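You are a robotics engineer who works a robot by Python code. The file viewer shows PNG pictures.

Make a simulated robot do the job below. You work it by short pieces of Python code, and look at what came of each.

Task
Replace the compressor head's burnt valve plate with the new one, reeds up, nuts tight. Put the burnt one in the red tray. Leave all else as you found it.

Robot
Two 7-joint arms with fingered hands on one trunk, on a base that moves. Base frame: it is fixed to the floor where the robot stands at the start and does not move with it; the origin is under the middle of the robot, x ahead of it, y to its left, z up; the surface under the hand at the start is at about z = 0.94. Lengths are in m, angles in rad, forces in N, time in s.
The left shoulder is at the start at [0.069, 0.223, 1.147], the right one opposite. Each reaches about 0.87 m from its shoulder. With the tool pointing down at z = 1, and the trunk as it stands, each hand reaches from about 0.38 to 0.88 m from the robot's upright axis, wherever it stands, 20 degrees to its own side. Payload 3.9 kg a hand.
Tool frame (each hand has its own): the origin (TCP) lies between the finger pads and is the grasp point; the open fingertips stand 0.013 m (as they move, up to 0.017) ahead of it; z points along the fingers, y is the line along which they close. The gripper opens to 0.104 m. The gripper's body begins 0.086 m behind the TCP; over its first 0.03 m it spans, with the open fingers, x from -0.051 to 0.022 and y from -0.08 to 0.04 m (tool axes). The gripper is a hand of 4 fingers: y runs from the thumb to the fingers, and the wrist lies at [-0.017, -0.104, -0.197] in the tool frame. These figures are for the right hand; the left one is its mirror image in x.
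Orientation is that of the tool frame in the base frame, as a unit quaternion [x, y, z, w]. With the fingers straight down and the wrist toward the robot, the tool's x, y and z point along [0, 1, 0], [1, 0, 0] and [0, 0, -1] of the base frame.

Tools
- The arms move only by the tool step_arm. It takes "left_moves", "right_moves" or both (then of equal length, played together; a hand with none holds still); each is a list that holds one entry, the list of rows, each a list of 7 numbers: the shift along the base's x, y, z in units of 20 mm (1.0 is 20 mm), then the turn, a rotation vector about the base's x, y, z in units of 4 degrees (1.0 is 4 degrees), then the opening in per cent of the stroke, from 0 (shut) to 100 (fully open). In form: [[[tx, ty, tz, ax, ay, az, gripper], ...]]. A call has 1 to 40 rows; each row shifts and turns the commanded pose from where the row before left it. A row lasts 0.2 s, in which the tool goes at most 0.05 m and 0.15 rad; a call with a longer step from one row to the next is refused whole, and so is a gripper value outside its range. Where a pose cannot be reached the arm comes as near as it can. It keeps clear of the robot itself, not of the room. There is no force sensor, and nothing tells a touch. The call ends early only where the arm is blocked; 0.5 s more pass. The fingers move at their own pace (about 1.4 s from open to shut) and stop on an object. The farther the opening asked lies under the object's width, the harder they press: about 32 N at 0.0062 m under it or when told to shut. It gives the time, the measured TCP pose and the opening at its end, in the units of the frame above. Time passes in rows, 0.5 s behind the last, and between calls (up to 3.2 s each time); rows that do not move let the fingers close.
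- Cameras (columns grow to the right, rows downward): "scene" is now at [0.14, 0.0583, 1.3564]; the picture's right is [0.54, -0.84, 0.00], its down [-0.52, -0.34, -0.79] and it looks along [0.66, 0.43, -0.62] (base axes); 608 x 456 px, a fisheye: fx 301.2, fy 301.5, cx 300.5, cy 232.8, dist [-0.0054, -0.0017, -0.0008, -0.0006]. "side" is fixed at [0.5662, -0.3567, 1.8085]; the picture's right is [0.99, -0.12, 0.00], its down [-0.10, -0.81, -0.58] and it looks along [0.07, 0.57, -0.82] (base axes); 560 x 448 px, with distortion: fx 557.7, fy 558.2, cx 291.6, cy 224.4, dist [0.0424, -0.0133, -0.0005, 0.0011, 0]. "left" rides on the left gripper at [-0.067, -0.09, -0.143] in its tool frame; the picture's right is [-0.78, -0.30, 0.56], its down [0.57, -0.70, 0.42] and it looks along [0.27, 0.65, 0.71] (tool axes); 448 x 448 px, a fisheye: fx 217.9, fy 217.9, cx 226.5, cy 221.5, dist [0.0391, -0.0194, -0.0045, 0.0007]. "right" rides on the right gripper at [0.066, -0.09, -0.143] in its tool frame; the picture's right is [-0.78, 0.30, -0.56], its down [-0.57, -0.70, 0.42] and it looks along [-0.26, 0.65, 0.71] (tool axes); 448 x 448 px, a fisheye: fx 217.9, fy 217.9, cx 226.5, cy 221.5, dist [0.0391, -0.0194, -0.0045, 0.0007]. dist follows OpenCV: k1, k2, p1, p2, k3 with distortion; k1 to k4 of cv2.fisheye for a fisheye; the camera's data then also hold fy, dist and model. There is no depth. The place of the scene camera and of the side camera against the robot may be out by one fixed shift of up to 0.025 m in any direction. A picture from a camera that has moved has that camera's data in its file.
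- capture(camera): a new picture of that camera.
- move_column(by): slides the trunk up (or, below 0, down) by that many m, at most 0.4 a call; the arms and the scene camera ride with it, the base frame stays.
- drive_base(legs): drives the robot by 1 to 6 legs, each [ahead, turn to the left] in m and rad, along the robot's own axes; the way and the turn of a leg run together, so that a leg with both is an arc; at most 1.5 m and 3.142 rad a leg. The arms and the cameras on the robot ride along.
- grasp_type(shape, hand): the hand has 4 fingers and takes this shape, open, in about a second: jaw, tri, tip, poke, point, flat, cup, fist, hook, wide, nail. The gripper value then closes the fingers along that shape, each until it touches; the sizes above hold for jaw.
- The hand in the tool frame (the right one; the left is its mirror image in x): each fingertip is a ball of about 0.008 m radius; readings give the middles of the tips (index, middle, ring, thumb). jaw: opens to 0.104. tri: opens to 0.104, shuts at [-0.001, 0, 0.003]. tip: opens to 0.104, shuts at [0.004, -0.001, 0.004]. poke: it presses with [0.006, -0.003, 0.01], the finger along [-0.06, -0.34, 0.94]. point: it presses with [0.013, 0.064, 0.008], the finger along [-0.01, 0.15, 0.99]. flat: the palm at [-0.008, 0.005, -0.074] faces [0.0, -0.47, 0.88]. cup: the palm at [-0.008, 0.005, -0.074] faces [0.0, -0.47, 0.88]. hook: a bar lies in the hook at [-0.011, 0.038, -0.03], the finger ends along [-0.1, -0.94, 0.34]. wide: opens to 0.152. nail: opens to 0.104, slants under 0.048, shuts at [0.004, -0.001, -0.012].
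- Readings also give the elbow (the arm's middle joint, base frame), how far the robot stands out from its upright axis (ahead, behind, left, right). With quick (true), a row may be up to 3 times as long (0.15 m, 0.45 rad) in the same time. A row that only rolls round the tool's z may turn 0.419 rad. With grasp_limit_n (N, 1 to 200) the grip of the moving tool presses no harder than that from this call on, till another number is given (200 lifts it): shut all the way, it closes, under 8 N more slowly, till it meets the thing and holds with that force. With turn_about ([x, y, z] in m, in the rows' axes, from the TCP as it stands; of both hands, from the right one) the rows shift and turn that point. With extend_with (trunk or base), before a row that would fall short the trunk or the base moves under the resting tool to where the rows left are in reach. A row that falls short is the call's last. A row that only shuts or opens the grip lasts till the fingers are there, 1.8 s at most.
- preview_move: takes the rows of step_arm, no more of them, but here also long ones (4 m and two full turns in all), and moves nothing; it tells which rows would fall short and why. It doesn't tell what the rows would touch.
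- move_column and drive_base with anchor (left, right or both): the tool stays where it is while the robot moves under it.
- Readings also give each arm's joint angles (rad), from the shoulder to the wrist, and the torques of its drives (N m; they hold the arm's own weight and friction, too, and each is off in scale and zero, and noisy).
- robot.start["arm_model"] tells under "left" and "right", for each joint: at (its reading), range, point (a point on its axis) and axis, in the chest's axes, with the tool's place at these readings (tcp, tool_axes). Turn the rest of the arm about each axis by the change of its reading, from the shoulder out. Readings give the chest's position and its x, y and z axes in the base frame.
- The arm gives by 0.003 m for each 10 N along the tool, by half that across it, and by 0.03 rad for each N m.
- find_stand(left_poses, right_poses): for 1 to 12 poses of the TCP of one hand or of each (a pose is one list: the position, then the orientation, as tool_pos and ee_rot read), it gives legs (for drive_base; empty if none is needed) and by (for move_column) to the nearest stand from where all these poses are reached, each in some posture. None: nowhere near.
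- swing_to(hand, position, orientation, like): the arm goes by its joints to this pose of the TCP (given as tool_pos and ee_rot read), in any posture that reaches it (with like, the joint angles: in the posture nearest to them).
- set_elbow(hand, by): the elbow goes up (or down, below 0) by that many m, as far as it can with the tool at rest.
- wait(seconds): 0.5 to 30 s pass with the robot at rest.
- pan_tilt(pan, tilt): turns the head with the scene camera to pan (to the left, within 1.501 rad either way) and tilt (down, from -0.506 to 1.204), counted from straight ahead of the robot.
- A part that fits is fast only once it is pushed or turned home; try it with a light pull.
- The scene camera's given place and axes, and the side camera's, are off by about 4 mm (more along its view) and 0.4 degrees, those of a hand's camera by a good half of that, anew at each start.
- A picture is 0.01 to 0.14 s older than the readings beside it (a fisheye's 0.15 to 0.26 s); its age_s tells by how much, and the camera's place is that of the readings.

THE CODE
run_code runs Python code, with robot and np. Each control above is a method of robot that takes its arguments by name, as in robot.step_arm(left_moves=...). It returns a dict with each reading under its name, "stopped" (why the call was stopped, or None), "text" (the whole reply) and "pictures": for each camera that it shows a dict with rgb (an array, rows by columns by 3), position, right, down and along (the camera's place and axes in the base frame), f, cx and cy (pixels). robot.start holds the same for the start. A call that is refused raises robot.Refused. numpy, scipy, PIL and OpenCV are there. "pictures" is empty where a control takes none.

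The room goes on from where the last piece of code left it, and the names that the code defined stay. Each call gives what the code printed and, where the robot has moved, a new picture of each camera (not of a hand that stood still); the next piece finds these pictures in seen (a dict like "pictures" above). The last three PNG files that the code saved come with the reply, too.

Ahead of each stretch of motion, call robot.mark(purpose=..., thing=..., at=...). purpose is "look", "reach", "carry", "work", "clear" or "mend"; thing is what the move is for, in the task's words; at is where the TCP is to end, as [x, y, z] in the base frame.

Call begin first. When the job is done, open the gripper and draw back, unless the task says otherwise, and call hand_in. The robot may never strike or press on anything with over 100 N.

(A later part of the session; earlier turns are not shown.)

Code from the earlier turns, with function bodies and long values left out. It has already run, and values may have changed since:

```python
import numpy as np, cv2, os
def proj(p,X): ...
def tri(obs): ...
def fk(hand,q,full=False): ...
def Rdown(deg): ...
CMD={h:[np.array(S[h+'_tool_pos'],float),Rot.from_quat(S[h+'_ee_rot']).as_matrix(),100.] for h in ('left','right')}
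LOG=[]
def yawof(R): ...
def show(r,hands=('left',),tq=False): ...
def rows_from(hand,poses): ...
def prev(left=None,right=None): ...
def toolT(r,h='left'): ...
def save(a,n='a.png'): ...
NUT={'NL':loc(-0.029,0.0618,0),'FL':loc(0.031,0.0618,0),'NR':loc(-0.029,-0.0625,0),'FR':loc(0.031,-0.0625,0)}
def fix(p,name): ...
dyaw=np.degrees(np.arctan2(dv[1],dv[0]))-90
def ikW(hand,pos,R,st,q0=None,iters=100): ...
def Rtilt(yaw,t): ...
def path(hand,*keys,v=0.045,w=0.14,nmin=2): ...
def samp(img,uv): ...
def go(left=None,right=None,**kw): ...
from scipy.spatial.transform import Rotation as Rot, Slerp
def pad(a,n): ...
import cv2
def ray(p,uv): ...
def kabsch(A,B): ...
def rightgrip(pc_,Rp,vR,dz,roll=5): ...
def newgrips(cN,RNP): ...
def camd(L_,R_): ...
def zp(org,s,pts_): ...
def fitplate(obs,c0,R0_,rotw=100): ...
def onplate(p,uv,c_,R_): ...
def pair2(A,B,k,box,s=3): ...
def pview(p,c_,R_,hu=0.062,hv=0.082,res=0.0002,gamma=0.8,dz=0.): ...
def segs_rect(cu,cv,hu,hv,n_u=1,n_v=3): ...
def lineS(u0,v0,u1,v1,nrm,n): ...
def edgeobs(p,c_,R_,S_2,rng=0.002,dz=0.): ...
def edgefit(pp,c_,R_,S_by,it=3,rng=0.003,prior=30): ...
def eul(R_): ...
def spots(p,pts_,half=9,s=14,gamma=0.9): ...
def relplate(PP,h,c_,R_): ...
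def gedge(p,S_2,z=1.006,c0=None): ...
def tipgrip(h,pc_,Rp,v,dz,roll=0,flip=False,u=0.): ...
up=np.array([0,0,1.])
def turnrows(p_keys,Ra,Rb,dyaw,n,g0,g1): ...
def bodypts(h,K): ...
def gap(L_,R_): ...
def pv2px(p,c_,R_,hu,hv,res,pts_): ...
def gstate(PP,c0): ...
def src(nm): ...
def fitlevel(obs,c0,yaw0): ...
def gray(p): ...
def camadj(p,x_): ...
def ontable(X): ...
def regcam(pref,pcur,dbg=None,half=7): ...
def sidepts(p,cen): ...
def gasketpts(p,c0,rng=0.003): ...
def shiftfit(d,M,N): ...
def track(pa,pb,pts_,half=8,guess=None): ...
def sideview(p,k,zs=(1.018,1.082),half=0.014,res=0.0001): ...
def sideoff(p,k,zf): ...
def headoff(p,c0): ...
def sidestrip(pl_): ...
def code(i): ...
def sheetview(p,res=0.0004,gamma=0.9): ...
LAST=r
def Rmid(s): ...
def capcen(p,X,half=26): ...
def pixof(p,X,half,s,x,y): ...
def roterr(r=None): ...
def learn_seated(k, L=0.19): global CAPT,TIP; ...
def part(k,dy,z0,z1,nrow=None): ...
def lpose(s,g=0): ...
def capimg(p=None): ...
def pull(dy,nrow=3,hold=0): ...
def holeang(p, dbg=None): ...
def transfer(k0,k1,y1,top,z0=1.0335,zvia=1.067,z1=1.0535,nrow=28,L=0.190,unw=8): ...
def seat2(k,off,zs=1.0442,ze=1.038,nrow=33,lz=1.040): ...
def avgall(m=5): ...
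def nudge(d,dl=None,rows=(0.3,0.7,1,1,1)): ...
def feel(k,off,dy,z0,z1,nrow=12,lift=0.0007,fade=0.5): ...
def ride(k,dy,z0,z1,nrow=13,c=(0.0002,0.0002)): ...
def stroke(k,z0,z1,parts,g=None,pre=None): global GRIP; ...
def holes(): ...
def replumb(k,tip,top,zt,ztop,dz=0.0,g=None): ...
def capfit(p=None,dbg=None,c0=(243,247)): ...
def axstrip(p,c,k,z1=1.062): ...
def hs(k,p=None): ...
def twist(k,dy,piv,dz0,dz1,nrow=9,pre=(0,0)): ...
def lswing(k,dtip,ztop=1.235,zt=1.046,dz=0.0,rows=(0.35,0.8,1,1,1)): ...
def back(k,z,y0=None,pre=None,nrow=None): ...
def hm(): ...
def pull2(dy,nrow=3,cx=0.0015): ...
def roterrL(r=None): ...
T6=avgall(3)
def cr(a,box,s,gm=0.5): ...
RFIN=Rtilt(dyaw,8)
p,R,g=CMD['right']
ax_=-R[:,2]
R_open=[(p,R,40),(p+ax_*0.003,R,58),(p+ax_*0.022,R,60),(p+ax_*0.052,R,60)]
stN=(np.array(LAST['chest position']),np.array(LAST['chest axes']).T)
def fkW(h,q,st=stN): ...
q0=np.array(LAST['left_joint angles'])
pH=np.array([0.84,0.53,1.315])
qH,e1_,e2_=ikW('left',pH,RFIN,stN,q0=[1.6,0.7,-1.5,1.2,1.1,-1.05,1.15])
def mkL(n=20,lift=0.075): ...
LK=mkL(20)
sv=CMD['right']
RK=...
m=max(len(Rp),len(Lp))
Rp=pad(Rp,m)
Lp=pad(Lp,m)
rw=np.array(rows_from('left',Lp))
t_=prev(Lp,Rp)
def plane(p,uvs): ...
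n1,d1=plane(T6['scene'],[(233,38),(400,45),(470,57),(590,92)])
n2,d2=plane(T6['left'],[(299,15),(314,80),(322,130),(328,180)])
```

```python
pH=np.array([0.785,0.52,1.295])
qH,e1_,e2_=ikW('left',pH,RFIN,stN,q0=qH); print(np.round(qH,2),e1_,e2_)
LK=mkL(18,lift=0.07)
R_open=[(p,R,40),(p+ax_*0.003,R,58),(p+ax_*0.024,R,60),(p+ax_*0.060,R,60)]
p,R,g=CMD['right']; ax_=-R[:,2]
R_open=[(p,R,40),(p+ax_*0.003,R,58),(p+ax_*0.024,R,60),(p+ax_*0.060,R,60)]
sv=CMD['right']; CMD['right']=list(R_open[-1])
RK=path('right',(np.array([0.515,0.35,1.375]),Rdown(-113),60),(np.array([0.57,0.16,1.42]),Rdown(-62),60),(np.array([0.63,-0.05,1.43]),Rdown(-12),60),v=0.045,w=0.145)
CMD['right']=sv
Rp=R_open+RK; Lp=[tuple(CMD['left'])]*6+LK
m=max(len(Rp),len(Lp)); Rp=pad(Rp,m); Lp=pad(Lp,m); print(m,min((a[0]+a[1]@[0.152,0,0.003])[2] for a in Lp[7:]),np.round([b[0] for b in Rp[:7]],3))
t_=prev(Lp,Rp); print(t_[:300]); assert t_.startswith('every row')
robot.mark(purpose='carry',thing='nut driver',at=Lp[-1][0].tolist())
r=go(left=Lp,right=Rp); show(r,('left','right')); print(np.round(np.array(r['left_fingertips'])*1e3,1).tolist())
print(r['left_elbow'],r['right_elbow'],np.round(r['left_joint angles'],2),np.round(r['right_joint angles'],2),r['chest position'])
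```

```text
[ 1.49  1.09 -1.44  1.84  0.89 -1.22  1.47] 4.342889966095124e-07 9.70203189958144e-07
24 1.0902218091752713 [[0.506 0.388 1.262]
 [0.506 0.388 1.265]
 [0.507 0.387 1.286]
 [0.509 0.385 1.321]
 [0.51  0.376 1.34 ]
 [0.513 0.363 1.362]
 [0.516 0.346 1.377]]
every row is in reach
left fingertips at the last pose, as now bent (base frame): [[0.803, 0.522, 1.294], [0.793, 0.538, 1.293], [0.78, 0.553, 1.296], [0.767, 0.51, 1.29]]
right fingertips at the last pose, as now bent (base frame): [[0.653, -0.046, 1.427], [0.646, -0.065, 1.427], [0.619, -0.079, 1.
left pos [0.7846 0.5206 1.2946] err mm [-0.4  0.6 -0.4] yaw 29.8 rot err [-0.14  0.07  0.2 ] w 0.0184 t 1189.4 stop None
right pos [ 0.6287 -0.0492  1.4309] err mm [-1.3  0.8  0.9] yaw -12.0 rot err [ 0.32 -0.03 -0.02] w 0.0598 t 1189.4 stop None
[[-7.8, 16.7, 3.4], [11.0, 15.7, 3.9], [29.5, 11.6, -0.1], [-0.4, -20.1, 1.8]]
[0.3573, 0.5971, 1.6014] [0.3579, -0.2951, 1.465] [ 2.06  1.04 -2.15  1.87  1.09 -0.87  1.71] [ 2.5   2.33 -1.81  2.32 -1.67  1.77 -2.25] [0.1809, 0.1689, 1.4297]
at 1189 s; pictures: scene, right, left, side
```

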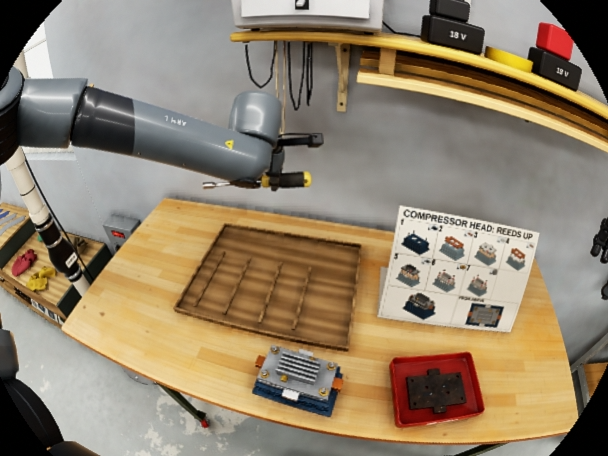

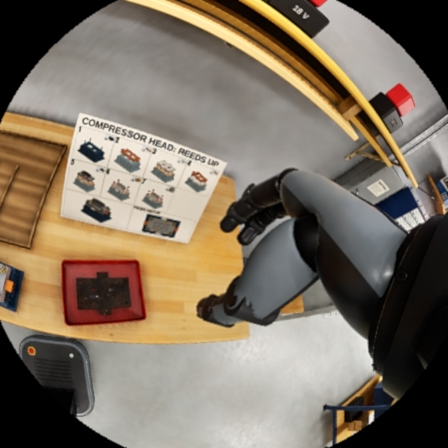

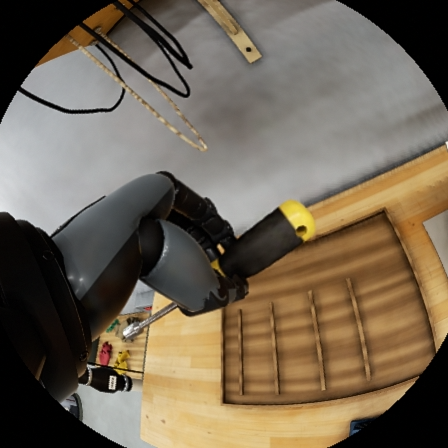

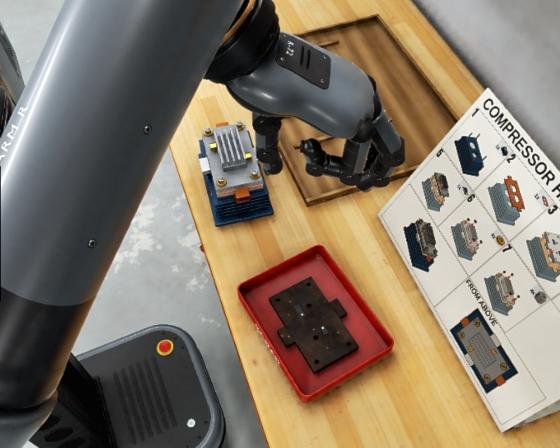

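```python
robot.mark(purpose='carry',thing='nut driver',at=[0.785,0.52,1.025])
r=robot.move_column(by=-0.27); print(r['stopped'],r['clock'],r['left_tool_pos'],r['right_tool_pos'],r['chest position'],r['left_width'],np.round(np.array(r['left_fingertips'])*1e3,1).tolist())
LAST.clear(); LAST.update(r); LOG.append(r)
print(src('sync'))
for h in ('left','right'):
    p_,R_=toolT(r,h); CMD[h]=[np.array(p_),R_,CMD[h][2]]
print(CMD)
```

```text
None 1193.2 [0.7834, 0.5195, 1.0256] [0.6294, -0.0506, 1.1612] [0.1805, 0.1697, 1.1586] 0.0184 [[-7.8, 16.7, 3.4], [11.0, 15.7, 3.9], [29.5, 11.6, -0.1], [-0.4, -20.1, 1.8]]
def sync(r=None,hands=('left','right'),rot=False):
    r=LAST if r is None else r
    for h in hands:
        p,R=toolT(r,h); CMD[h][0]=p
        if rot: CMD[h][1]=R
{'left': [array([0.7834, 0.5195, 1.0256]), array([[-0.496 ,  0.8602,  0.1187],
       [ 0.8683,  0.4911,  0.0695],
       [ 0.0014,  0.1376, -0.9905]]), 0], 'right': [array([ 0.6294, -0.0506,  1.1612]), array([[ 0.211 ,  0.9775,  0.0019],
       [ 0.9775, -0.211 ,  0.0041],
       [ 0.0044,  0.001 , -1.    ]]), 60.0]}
at 1193 s; pictures: scene, right, left, side
```

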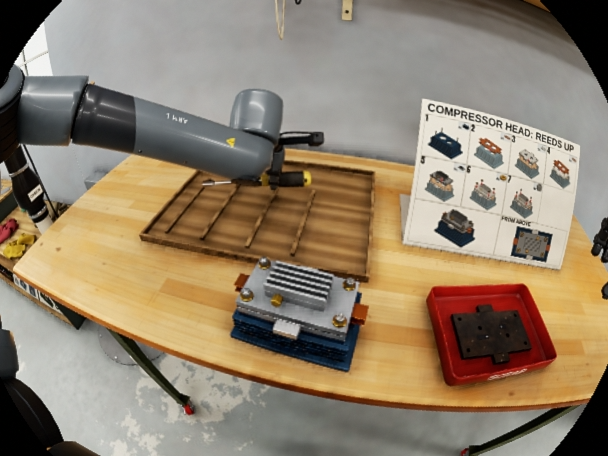

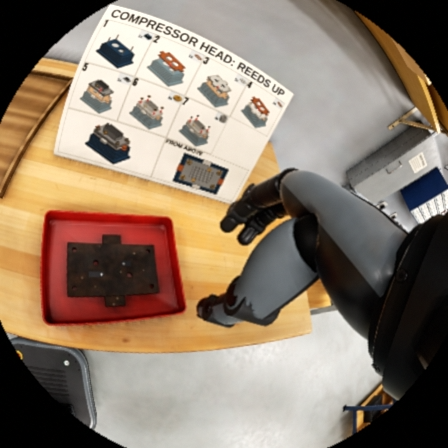

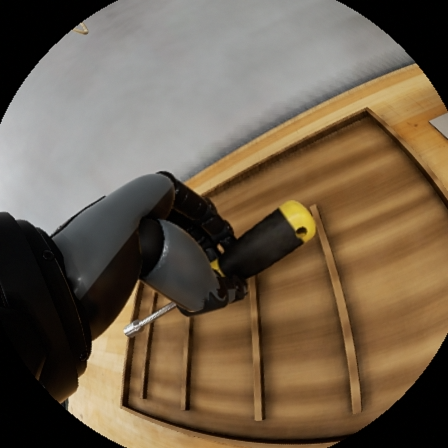

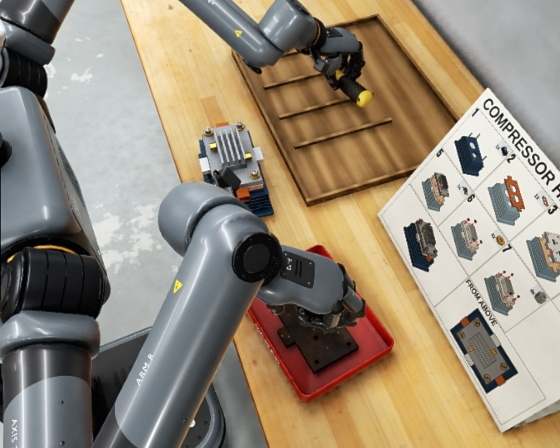

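```python
T8=avgall(3)
save(np.hstack([cr(T8['left']['rgb'],(110,190,330,350),4,0.8),cr(T8['scene']['rgb'],(190,110,330,270),4,0.8),cr(T8['side']['rgb'],(290,10,400,170),4,0.8)]),'a.png')
capX,e1_=tri([(T8['left'],(298,221)),(T8['scene'],(306.5,179)),(T8['side'],(365,98.5))]); print(capX,e1_)
sokX,e2_=tri([(T8['left'],(130.5,331)),(T8['scene'],(207.5,184))]); print(sokX,e2_)
pl,Rl=toolT(LAST,'left'); print(Rl.T@(capX-pl),Rl.T@(sokX-pl))
s0_=robot.start['pictures']['side']; im_=s0_['rgb'].copy()
q_=fix(s0_,'side')
uv=proj(T8['side'],np.array([[0.883,0.670,0.957],[0.988,0.485,0.963],[0.9548,0.5393,0.9617]])); print(uv)
a=cr(im_,(280,0,480,170),5,0.8)
for u_ in uv: cv2.circle(a,(int((u_[0]-280+.5)*5),int((u_[1]+.5)*5)),5,(255,0,255),1)
save(a,'b.png')
for r0 in LOG[8:11]: print(r0['left_fingertips'],r0['left_tool_pos'])
```

```text
[0.8161 0.4623 1.0241] [array([-0.4, -3. ]), array([-0.6, -0.3]), array([-0.8,  1.2])]
[0.7041 0.6375 1.0271] [array([0.2, 0.1]), array([-0. , -0.1])]
[-0.0659 -0.0002  0.0014] [ 0.1418 -0.0101 -0.0027]
[[372.1854  57.4159]
 [438.5117 107.2449]
 [416.8306  91.7051]]
[[-0.0096, 0.0306, 0.0037], [0.0105, 0.0295, 0.0038], [0.032, 0.0311, 0.0009], [0.0003, -0.0314, 0.0023]] [0.9516, 0.5365, 0.968]
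[[-0.0096, 0.0306, 0.0037], [0.0105, 0.0295, 0.0038], [0.032, 0.0311, 0.0009], [0.0003, -0.0314, 0.0023]] [0.9541, 0.5389, 0.9626]
[[-0.0091, 0.0204, 0.0042], [0.0108, 0.0174, 0.0037], [0.0315, 0.0166, -0.0002], [-0.0004, -0.0183, 0.0017]] [0.9548, 0.5393, 0.9617]
at 1193 s; pictures: a.png, b.png
```

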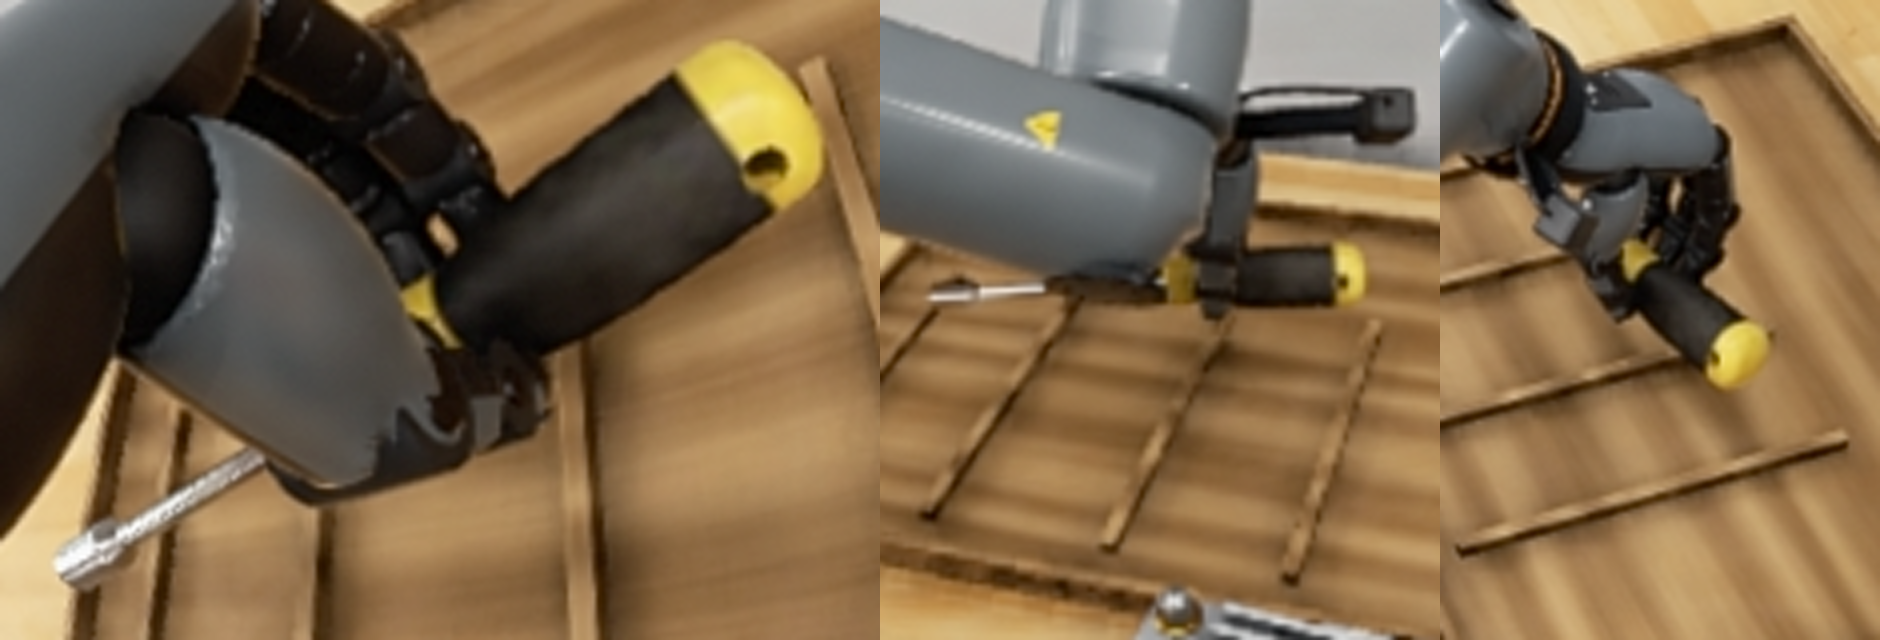

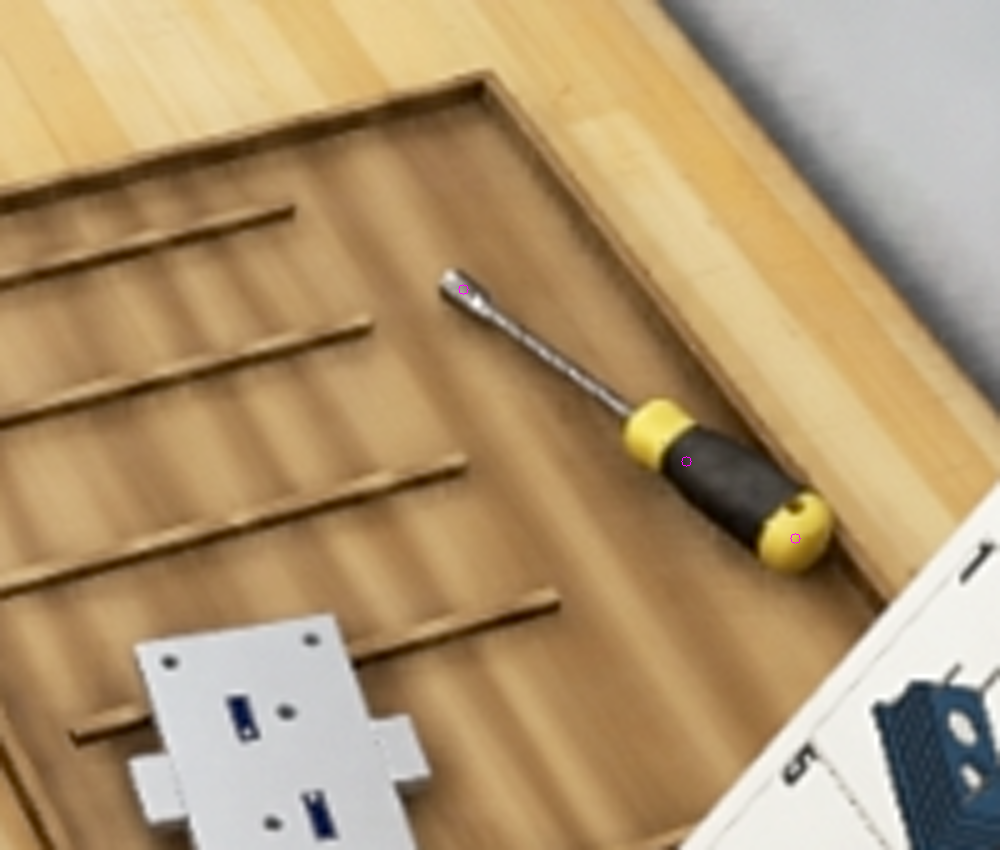

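```python
capT=Rl.T@(capX-pl); axT_=Rl.T@(sokX-capX); axT_/=np.linalg.norm(axT_)
aW=np.array([-np.sin(np.radians(dyaw)),np.cos(np.radians(dyaw)),-0.012]); aW/=np.linalg.norm(aW)
Rlay=Rot.from_rotvec(np.cross(Rl@axT_,aW)).as_matrix()@Rl
play=np.array([0.980,0.484,0.9628])-Rlay@capT; print(play,yawof(Rlay),play+Rlay@[0.1418,-0.0101,-0.0027])
Lp=path('left',(play+[-0.035,-0.004,0.035],Rlay,0),(play+[0,0,0.009],Rlay,0),v=0.034)
Lp+=[(play+up*0.003,Rlay,0),(play,Rlay,0),(play,Rlay,0),(play,Rlay,30),(play,Rlay,42),(play+up*0.004,Rlay,42),(play+[-0.003,-0.002,0.02],Rlay,42),(play+[-0.018,-0.008,0.048],Rlay,44),(play+[-0.045,-0.015,0.075],Rlay,50)]
print(np.round([a[0] for a in Lp],3))
t_=prev(Lp,None); print(t_[:300])
```

```text
[0.9503 0.5429 0.9626] 26.972976250228665 [0.8772 0.6648 0.9603]
[[0.803 0.523 1.025]
 [0.829 0.527 1.022]
 [0.859 0.531 1.016]
 [0.889 0.535 1.007]
 [0.915 0.539 0.997]
 [0.937 0.541 0.984]
 [0.95  0.543 0.972]
 [0.95  0.543 0.966]
 [0.95  0.543 0.963]
 [0.95  0.543 0.963]
 [0.95  0.543 0.963]
 [0.95  0.543 0.963]
 [0.95  0.543 0.967]
 [0.947 0.541 0.983]
 [0.932 0.535 1.011]
 [0.905 0.528 1.038]]
every row is in reach
left fingertips at the last pose, as now bent (base frame): [[0.925, 0.529, 1.035], [0.914, 0.545, 1.035], [0.903, 0.561, 1.038], [0.888, 0.52, 1.032]]
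at 1193 s; pictures: scene, side
```

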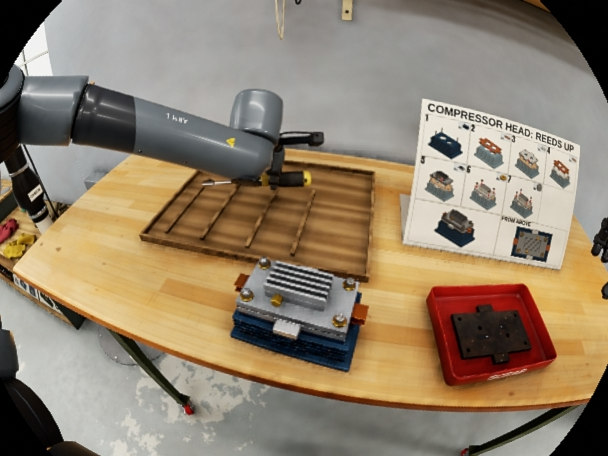

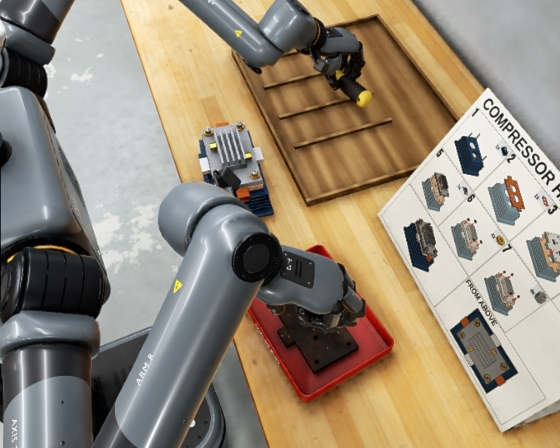

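```python
play=play+[-0.003,-0.001,0]
Lp=path('left',(play+[-0.035,-0.004,0.035],Rlay,0),(play+[0,0,0.009],Rlay,0),v=0.034)+[(play+up*0.003,Rlay,0),(play,Rlay,0),(play,Rlay,0)]
robot.mark(purpose='carry',thing='nut driver',at=play.tolist())
r=go(left=Lp); show(r,('left',)); print(np.round(np.array(r['left_fingertips'])*1e3,1).tolist(),r['left_joint torques'])
T9=avgall(3)
a=cr(T9['side']['rgb'],(280,0,480,170),4,0.8); b=cr(T9['left']['rgb'],(110,170,330,340),4,0.8)
save(np.hstack([a,b]),'a.png')
```

```text
left pos [0.9476 0.5412 0.9641] err mm [ 0.3 -0.7  1.5] yaw 26.8 rot err [-0.17 -0.14 -0.15] w 0.0184 t 1195.4 stop None
[[-7.8, 16.7, 3.4], [11.0, 15.7, 3.9], [29.5, 11.6, -0.1], [-0.4, -20.1, 1.8]] [20.32, 8.98, 3.98, -3.75, -0.91, 0.06, -0.27]
at 1195 s; pictures: scene, left, side, a.png
```

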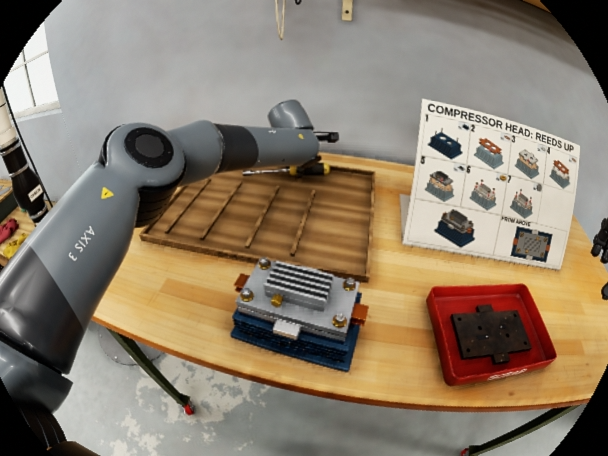

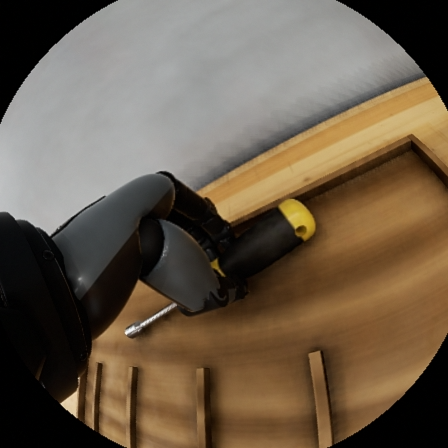

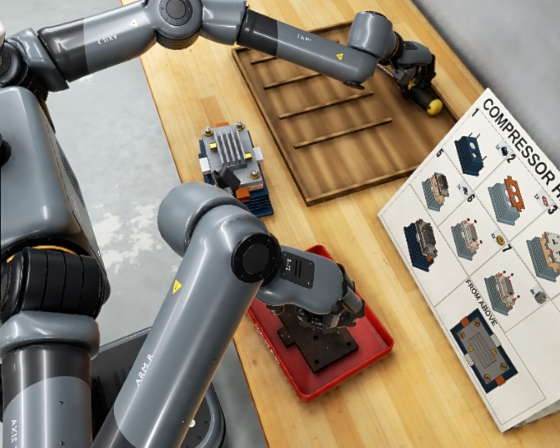

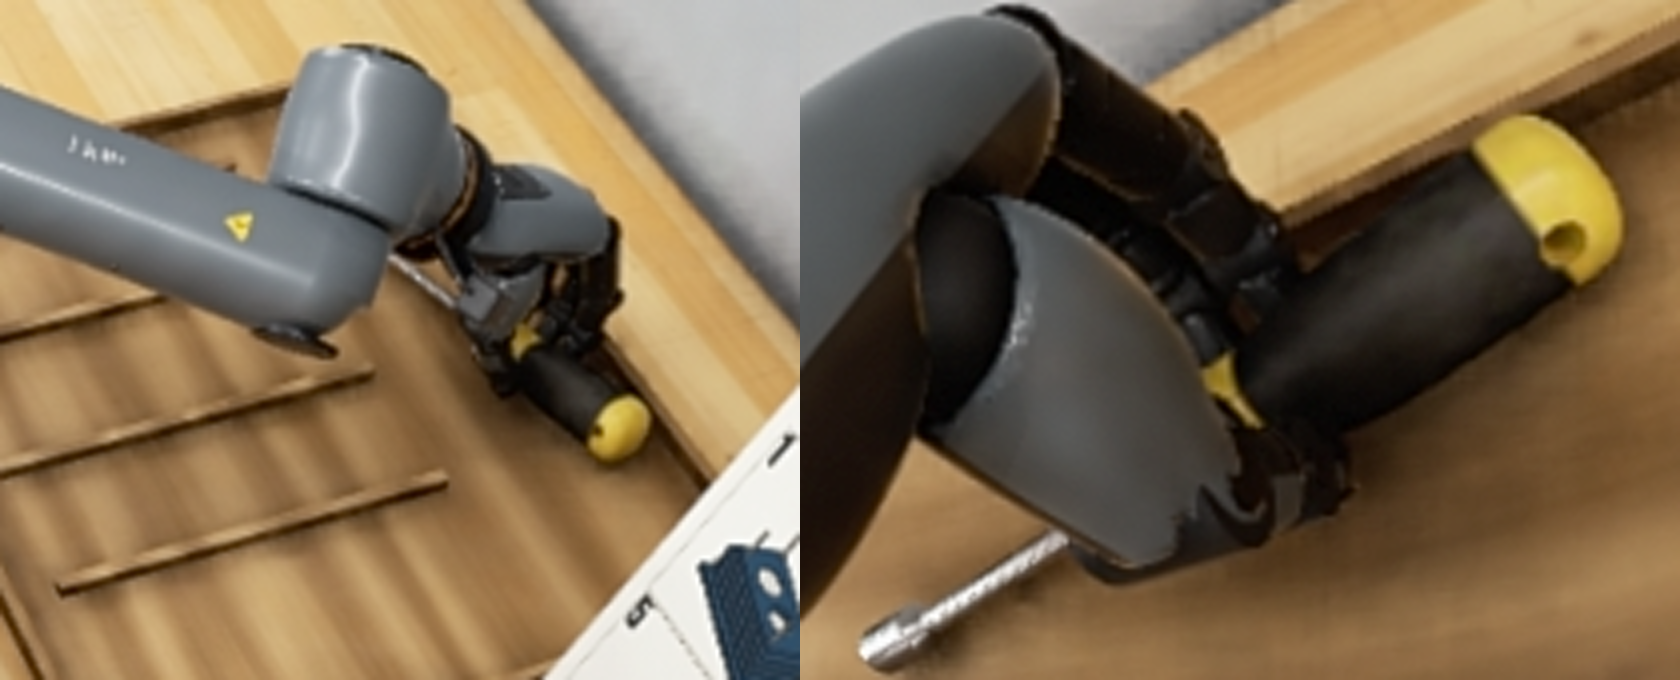

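```python
p0_=CMD['left'][0].copy()
L1_=[(p0_,Rlay,28),(p0_,Rlay,42),(p0_+up*0.004,Rlay,42),(p0_+[-0.002,-0.001,0.019],Rlay,42)]
sv=CMD['left']; CMD['left']=list(L1_[-1])
L2_=path('left',(p0_+[-0.03,-0.003,0.06],Rlay,50),(np.array([0.70,0.56,1.14]),Rtilt(29,8),70),v=0.044)
CMD['left']=sv; Lp=L1_+L2_; print(np.round([a[0] for a in Lp],3))
t_=prev(Lp,None); print(t_[:200]); assert t_.startswith('every row')
robot.mark(purpose='clear',thing='nut driver',at=Lp[-1][0].tolist())
r=go(left=Lp); show(r,('left','right'))
TF=avgall(5)
save(np.hstack([cr(robot.start['pictures']['side']['rgb'],(170,0,490,240),3,0.9),cr(TF['side']['rgb'],(170,0,490,240),3,0.9)]),'a.png')
save(cr(TF['scene']['rgb'],(130,130,580,400),4,0.9),'b.png')
```

```text
[[0.947 0.542 0.963]
 [0.947 0.542 0.963]
 [0.947 0.542 0.967]
 [0.945 0.541 0.982]
 [0.934 0.54  1.001]
 [0.916 0.539 1.024]
 [0.891 0.539 1.047]
 [0.861 0.541 1.071]
 [0.827 0.543 1.093]
 [0.791 0.547 1.112]
 [0.756 0.551 1.126]
 [0.724 0.556 1.135]
 [0.7   0.56  1.14 ]]
every row is in reach
left fingertips at the last pose, as now bent (base frame): [[0.72, 0.562, 1.137], [0.709, 0.578, 1.137], [0.696, 0.593, 1.141], [0.683, 0.551, 1.134]]
left pos [0.6999 0.5604 1.1399] err mm [-0.1  0.4 -0.1] yaw 29.0 rot err [ 0.11 -0.02  0.01] w 0.0728 t 1200.5 stop None
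right pos [ 0.6302 -0.0505  1.161 ] err mm [ 0.8  0.1 -0.2] yaw -12.2 rot err [0. 0. 0.] w 0.0598 t 1200.5 stop None
at 1200 s; pictures: scene, left, side, a.png, b.png
```

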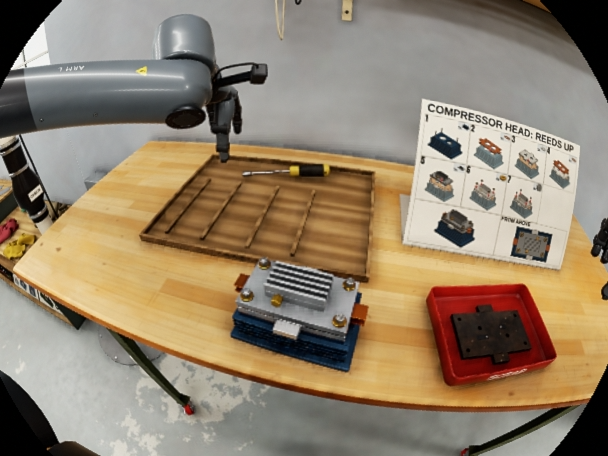

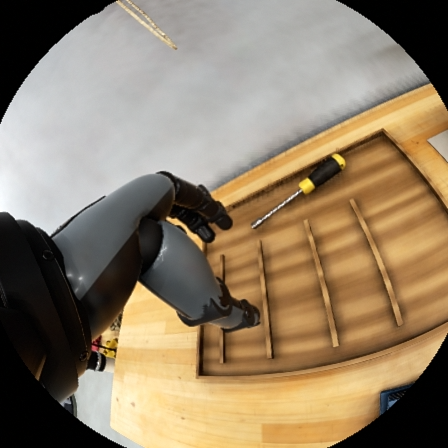

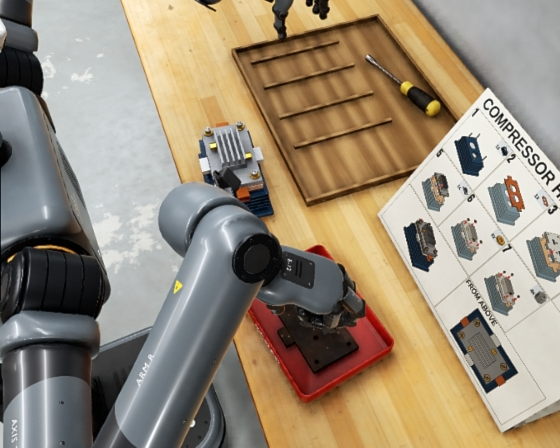

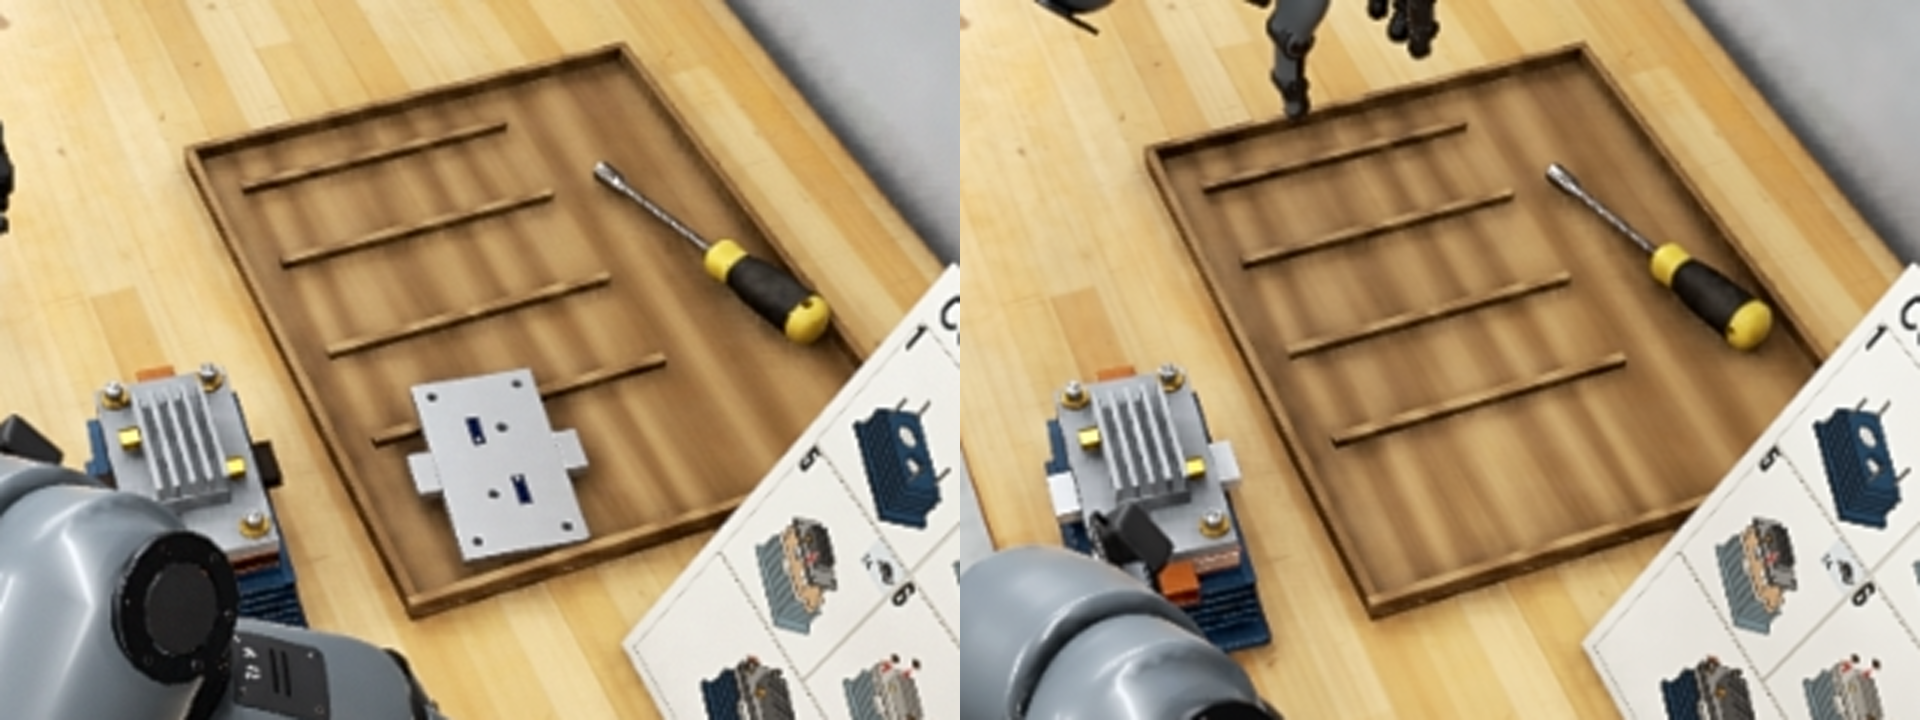

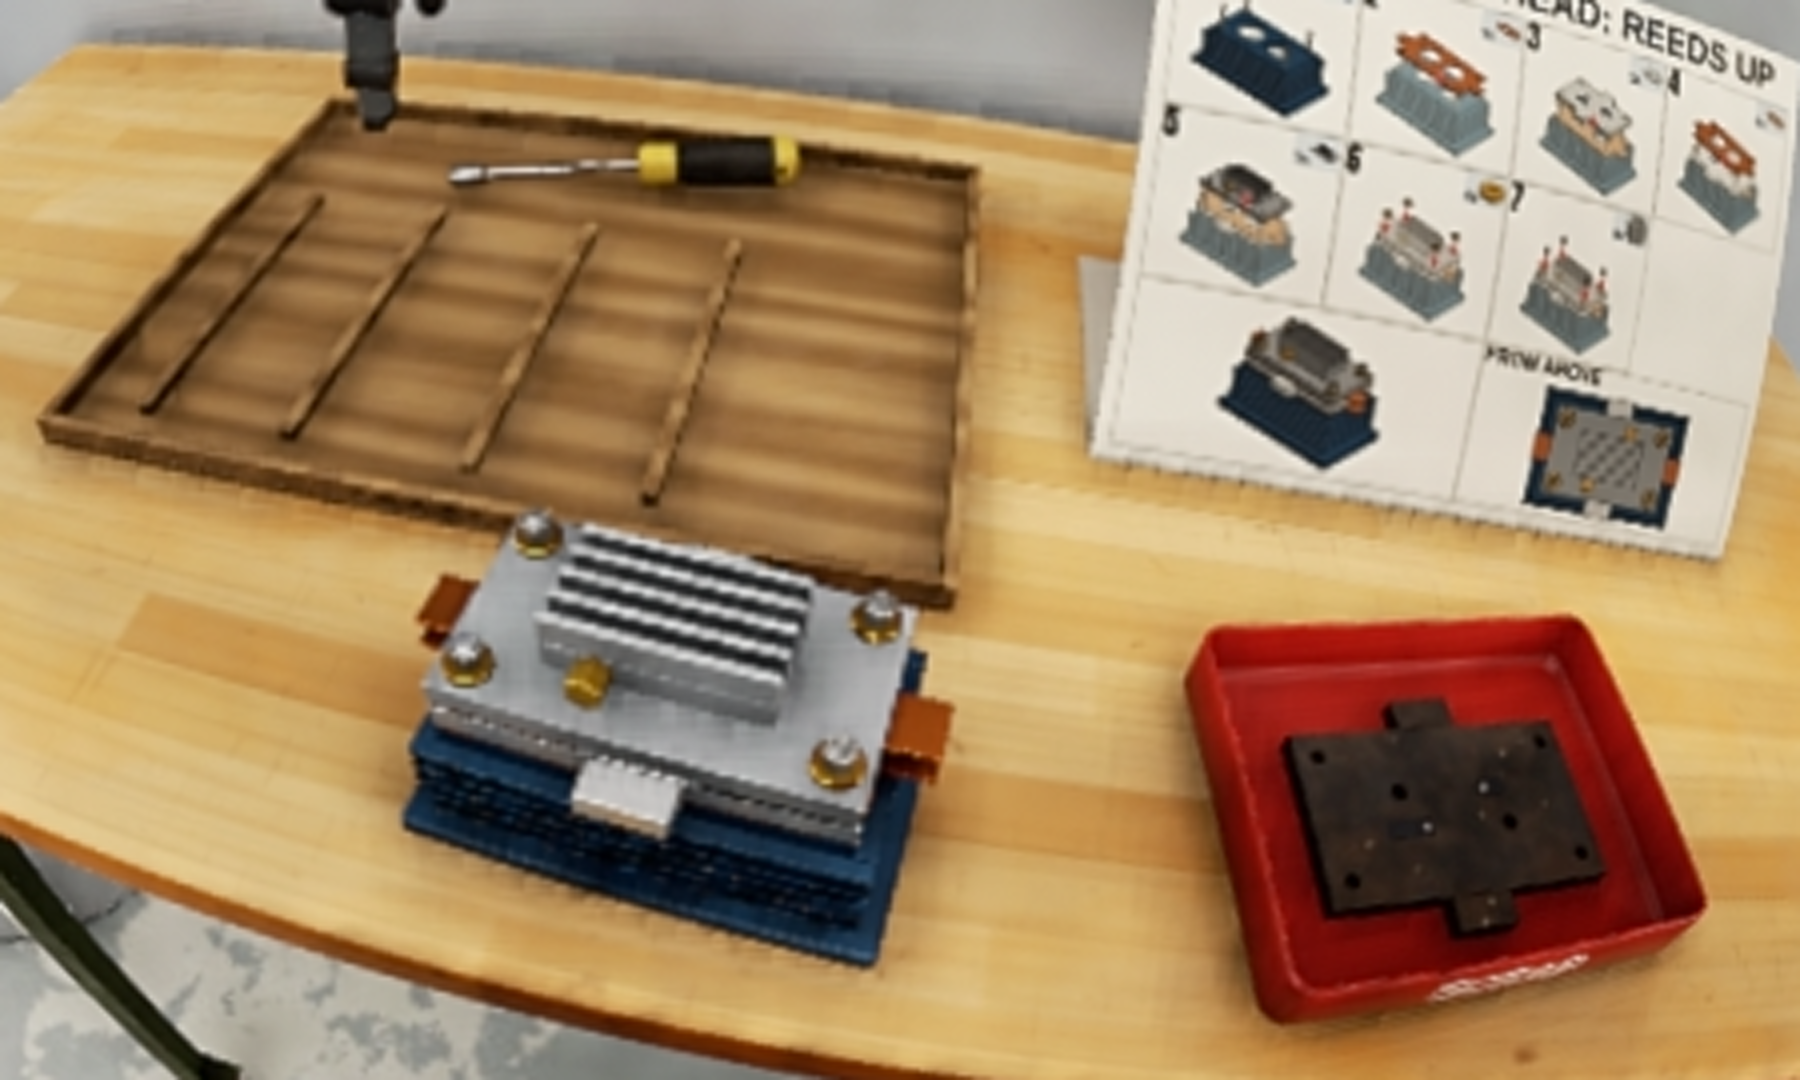

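```python
s0=robot.start['pictures']['side']['rgb'].astype(float); s1=TF['side']['rgb'].astype(float); s2=T6['side']['rgb'].astype(float)
rows_=[]
for im_ in (s0,s1,s2):
    row=[]
    for kk in ('NL','FL','FR','NR'):
        u_=proj(TF['side'],(NUT[kk]+[0,0,1.035])[None])[0]; x0,y0=int(round(u_[0]))-12,int(round(u_[1]))-12
        row.append(cr(im_,(x0,y0,x0+24,y0+24),12,1.0))
    rows_.append(np.hstack(row))
save(np.vstack(rows_),'a.png')
# shift of each nut's patch, start against now (px)
for kk in ('NL','FL','FR'):
    u_=proj(TF['side'],(NUT[kk]+[0,0,1.039])[None])[0]
    g_=np.stack(np.meshgrid(np.arange(-3.5,3.6,0.5),np.arange(-3.5,3.6,0.5)),-1).reshape(-1,2)+u_
    A=samp(s0.mean(2),g_); best=None
    for dx in np.arange(-2,2.01,0.1):
        for dy in np.arange(-2,2.01,0.1):
            B=samp(s1.mean(2),g_+[dx,dy]); c_=np.corrcoef(A,B)[0,1]
            if best is None or c_>best[0]: best=(round(c_,3),round(dx,1),round(dy,1))
    print(kk,best,'px per mm height',np.round(proj(TF['side'],(NUT[kk]+[0,0,1.040])[None])[0]-u_,2))
```

```text
NL (np.float64(0.968), np.float64(-0.1), np.float64(0.0)) px per mm height [-0.06 -0.38]
FL (np.float64(0.986), np.float64(0.0), np.float64(0.1)) px per mm height [-0.04 -0.38]
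FR (np.float64(0.968), np.float64(0.0), np.float64(0.1)) px per mm height [-0.03 -0.37]
at 1200 s; pictures: a.png
```

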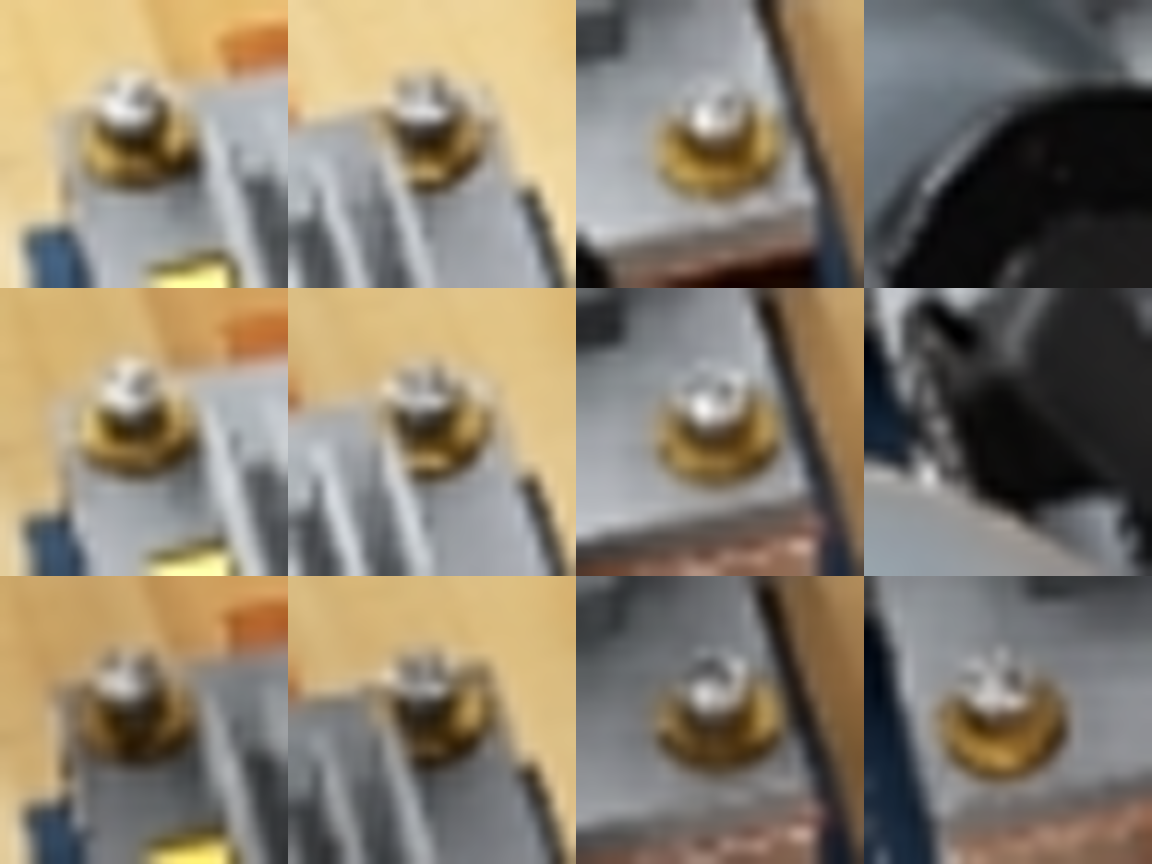

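Request:
hand_in()

```text
Handed in.
```

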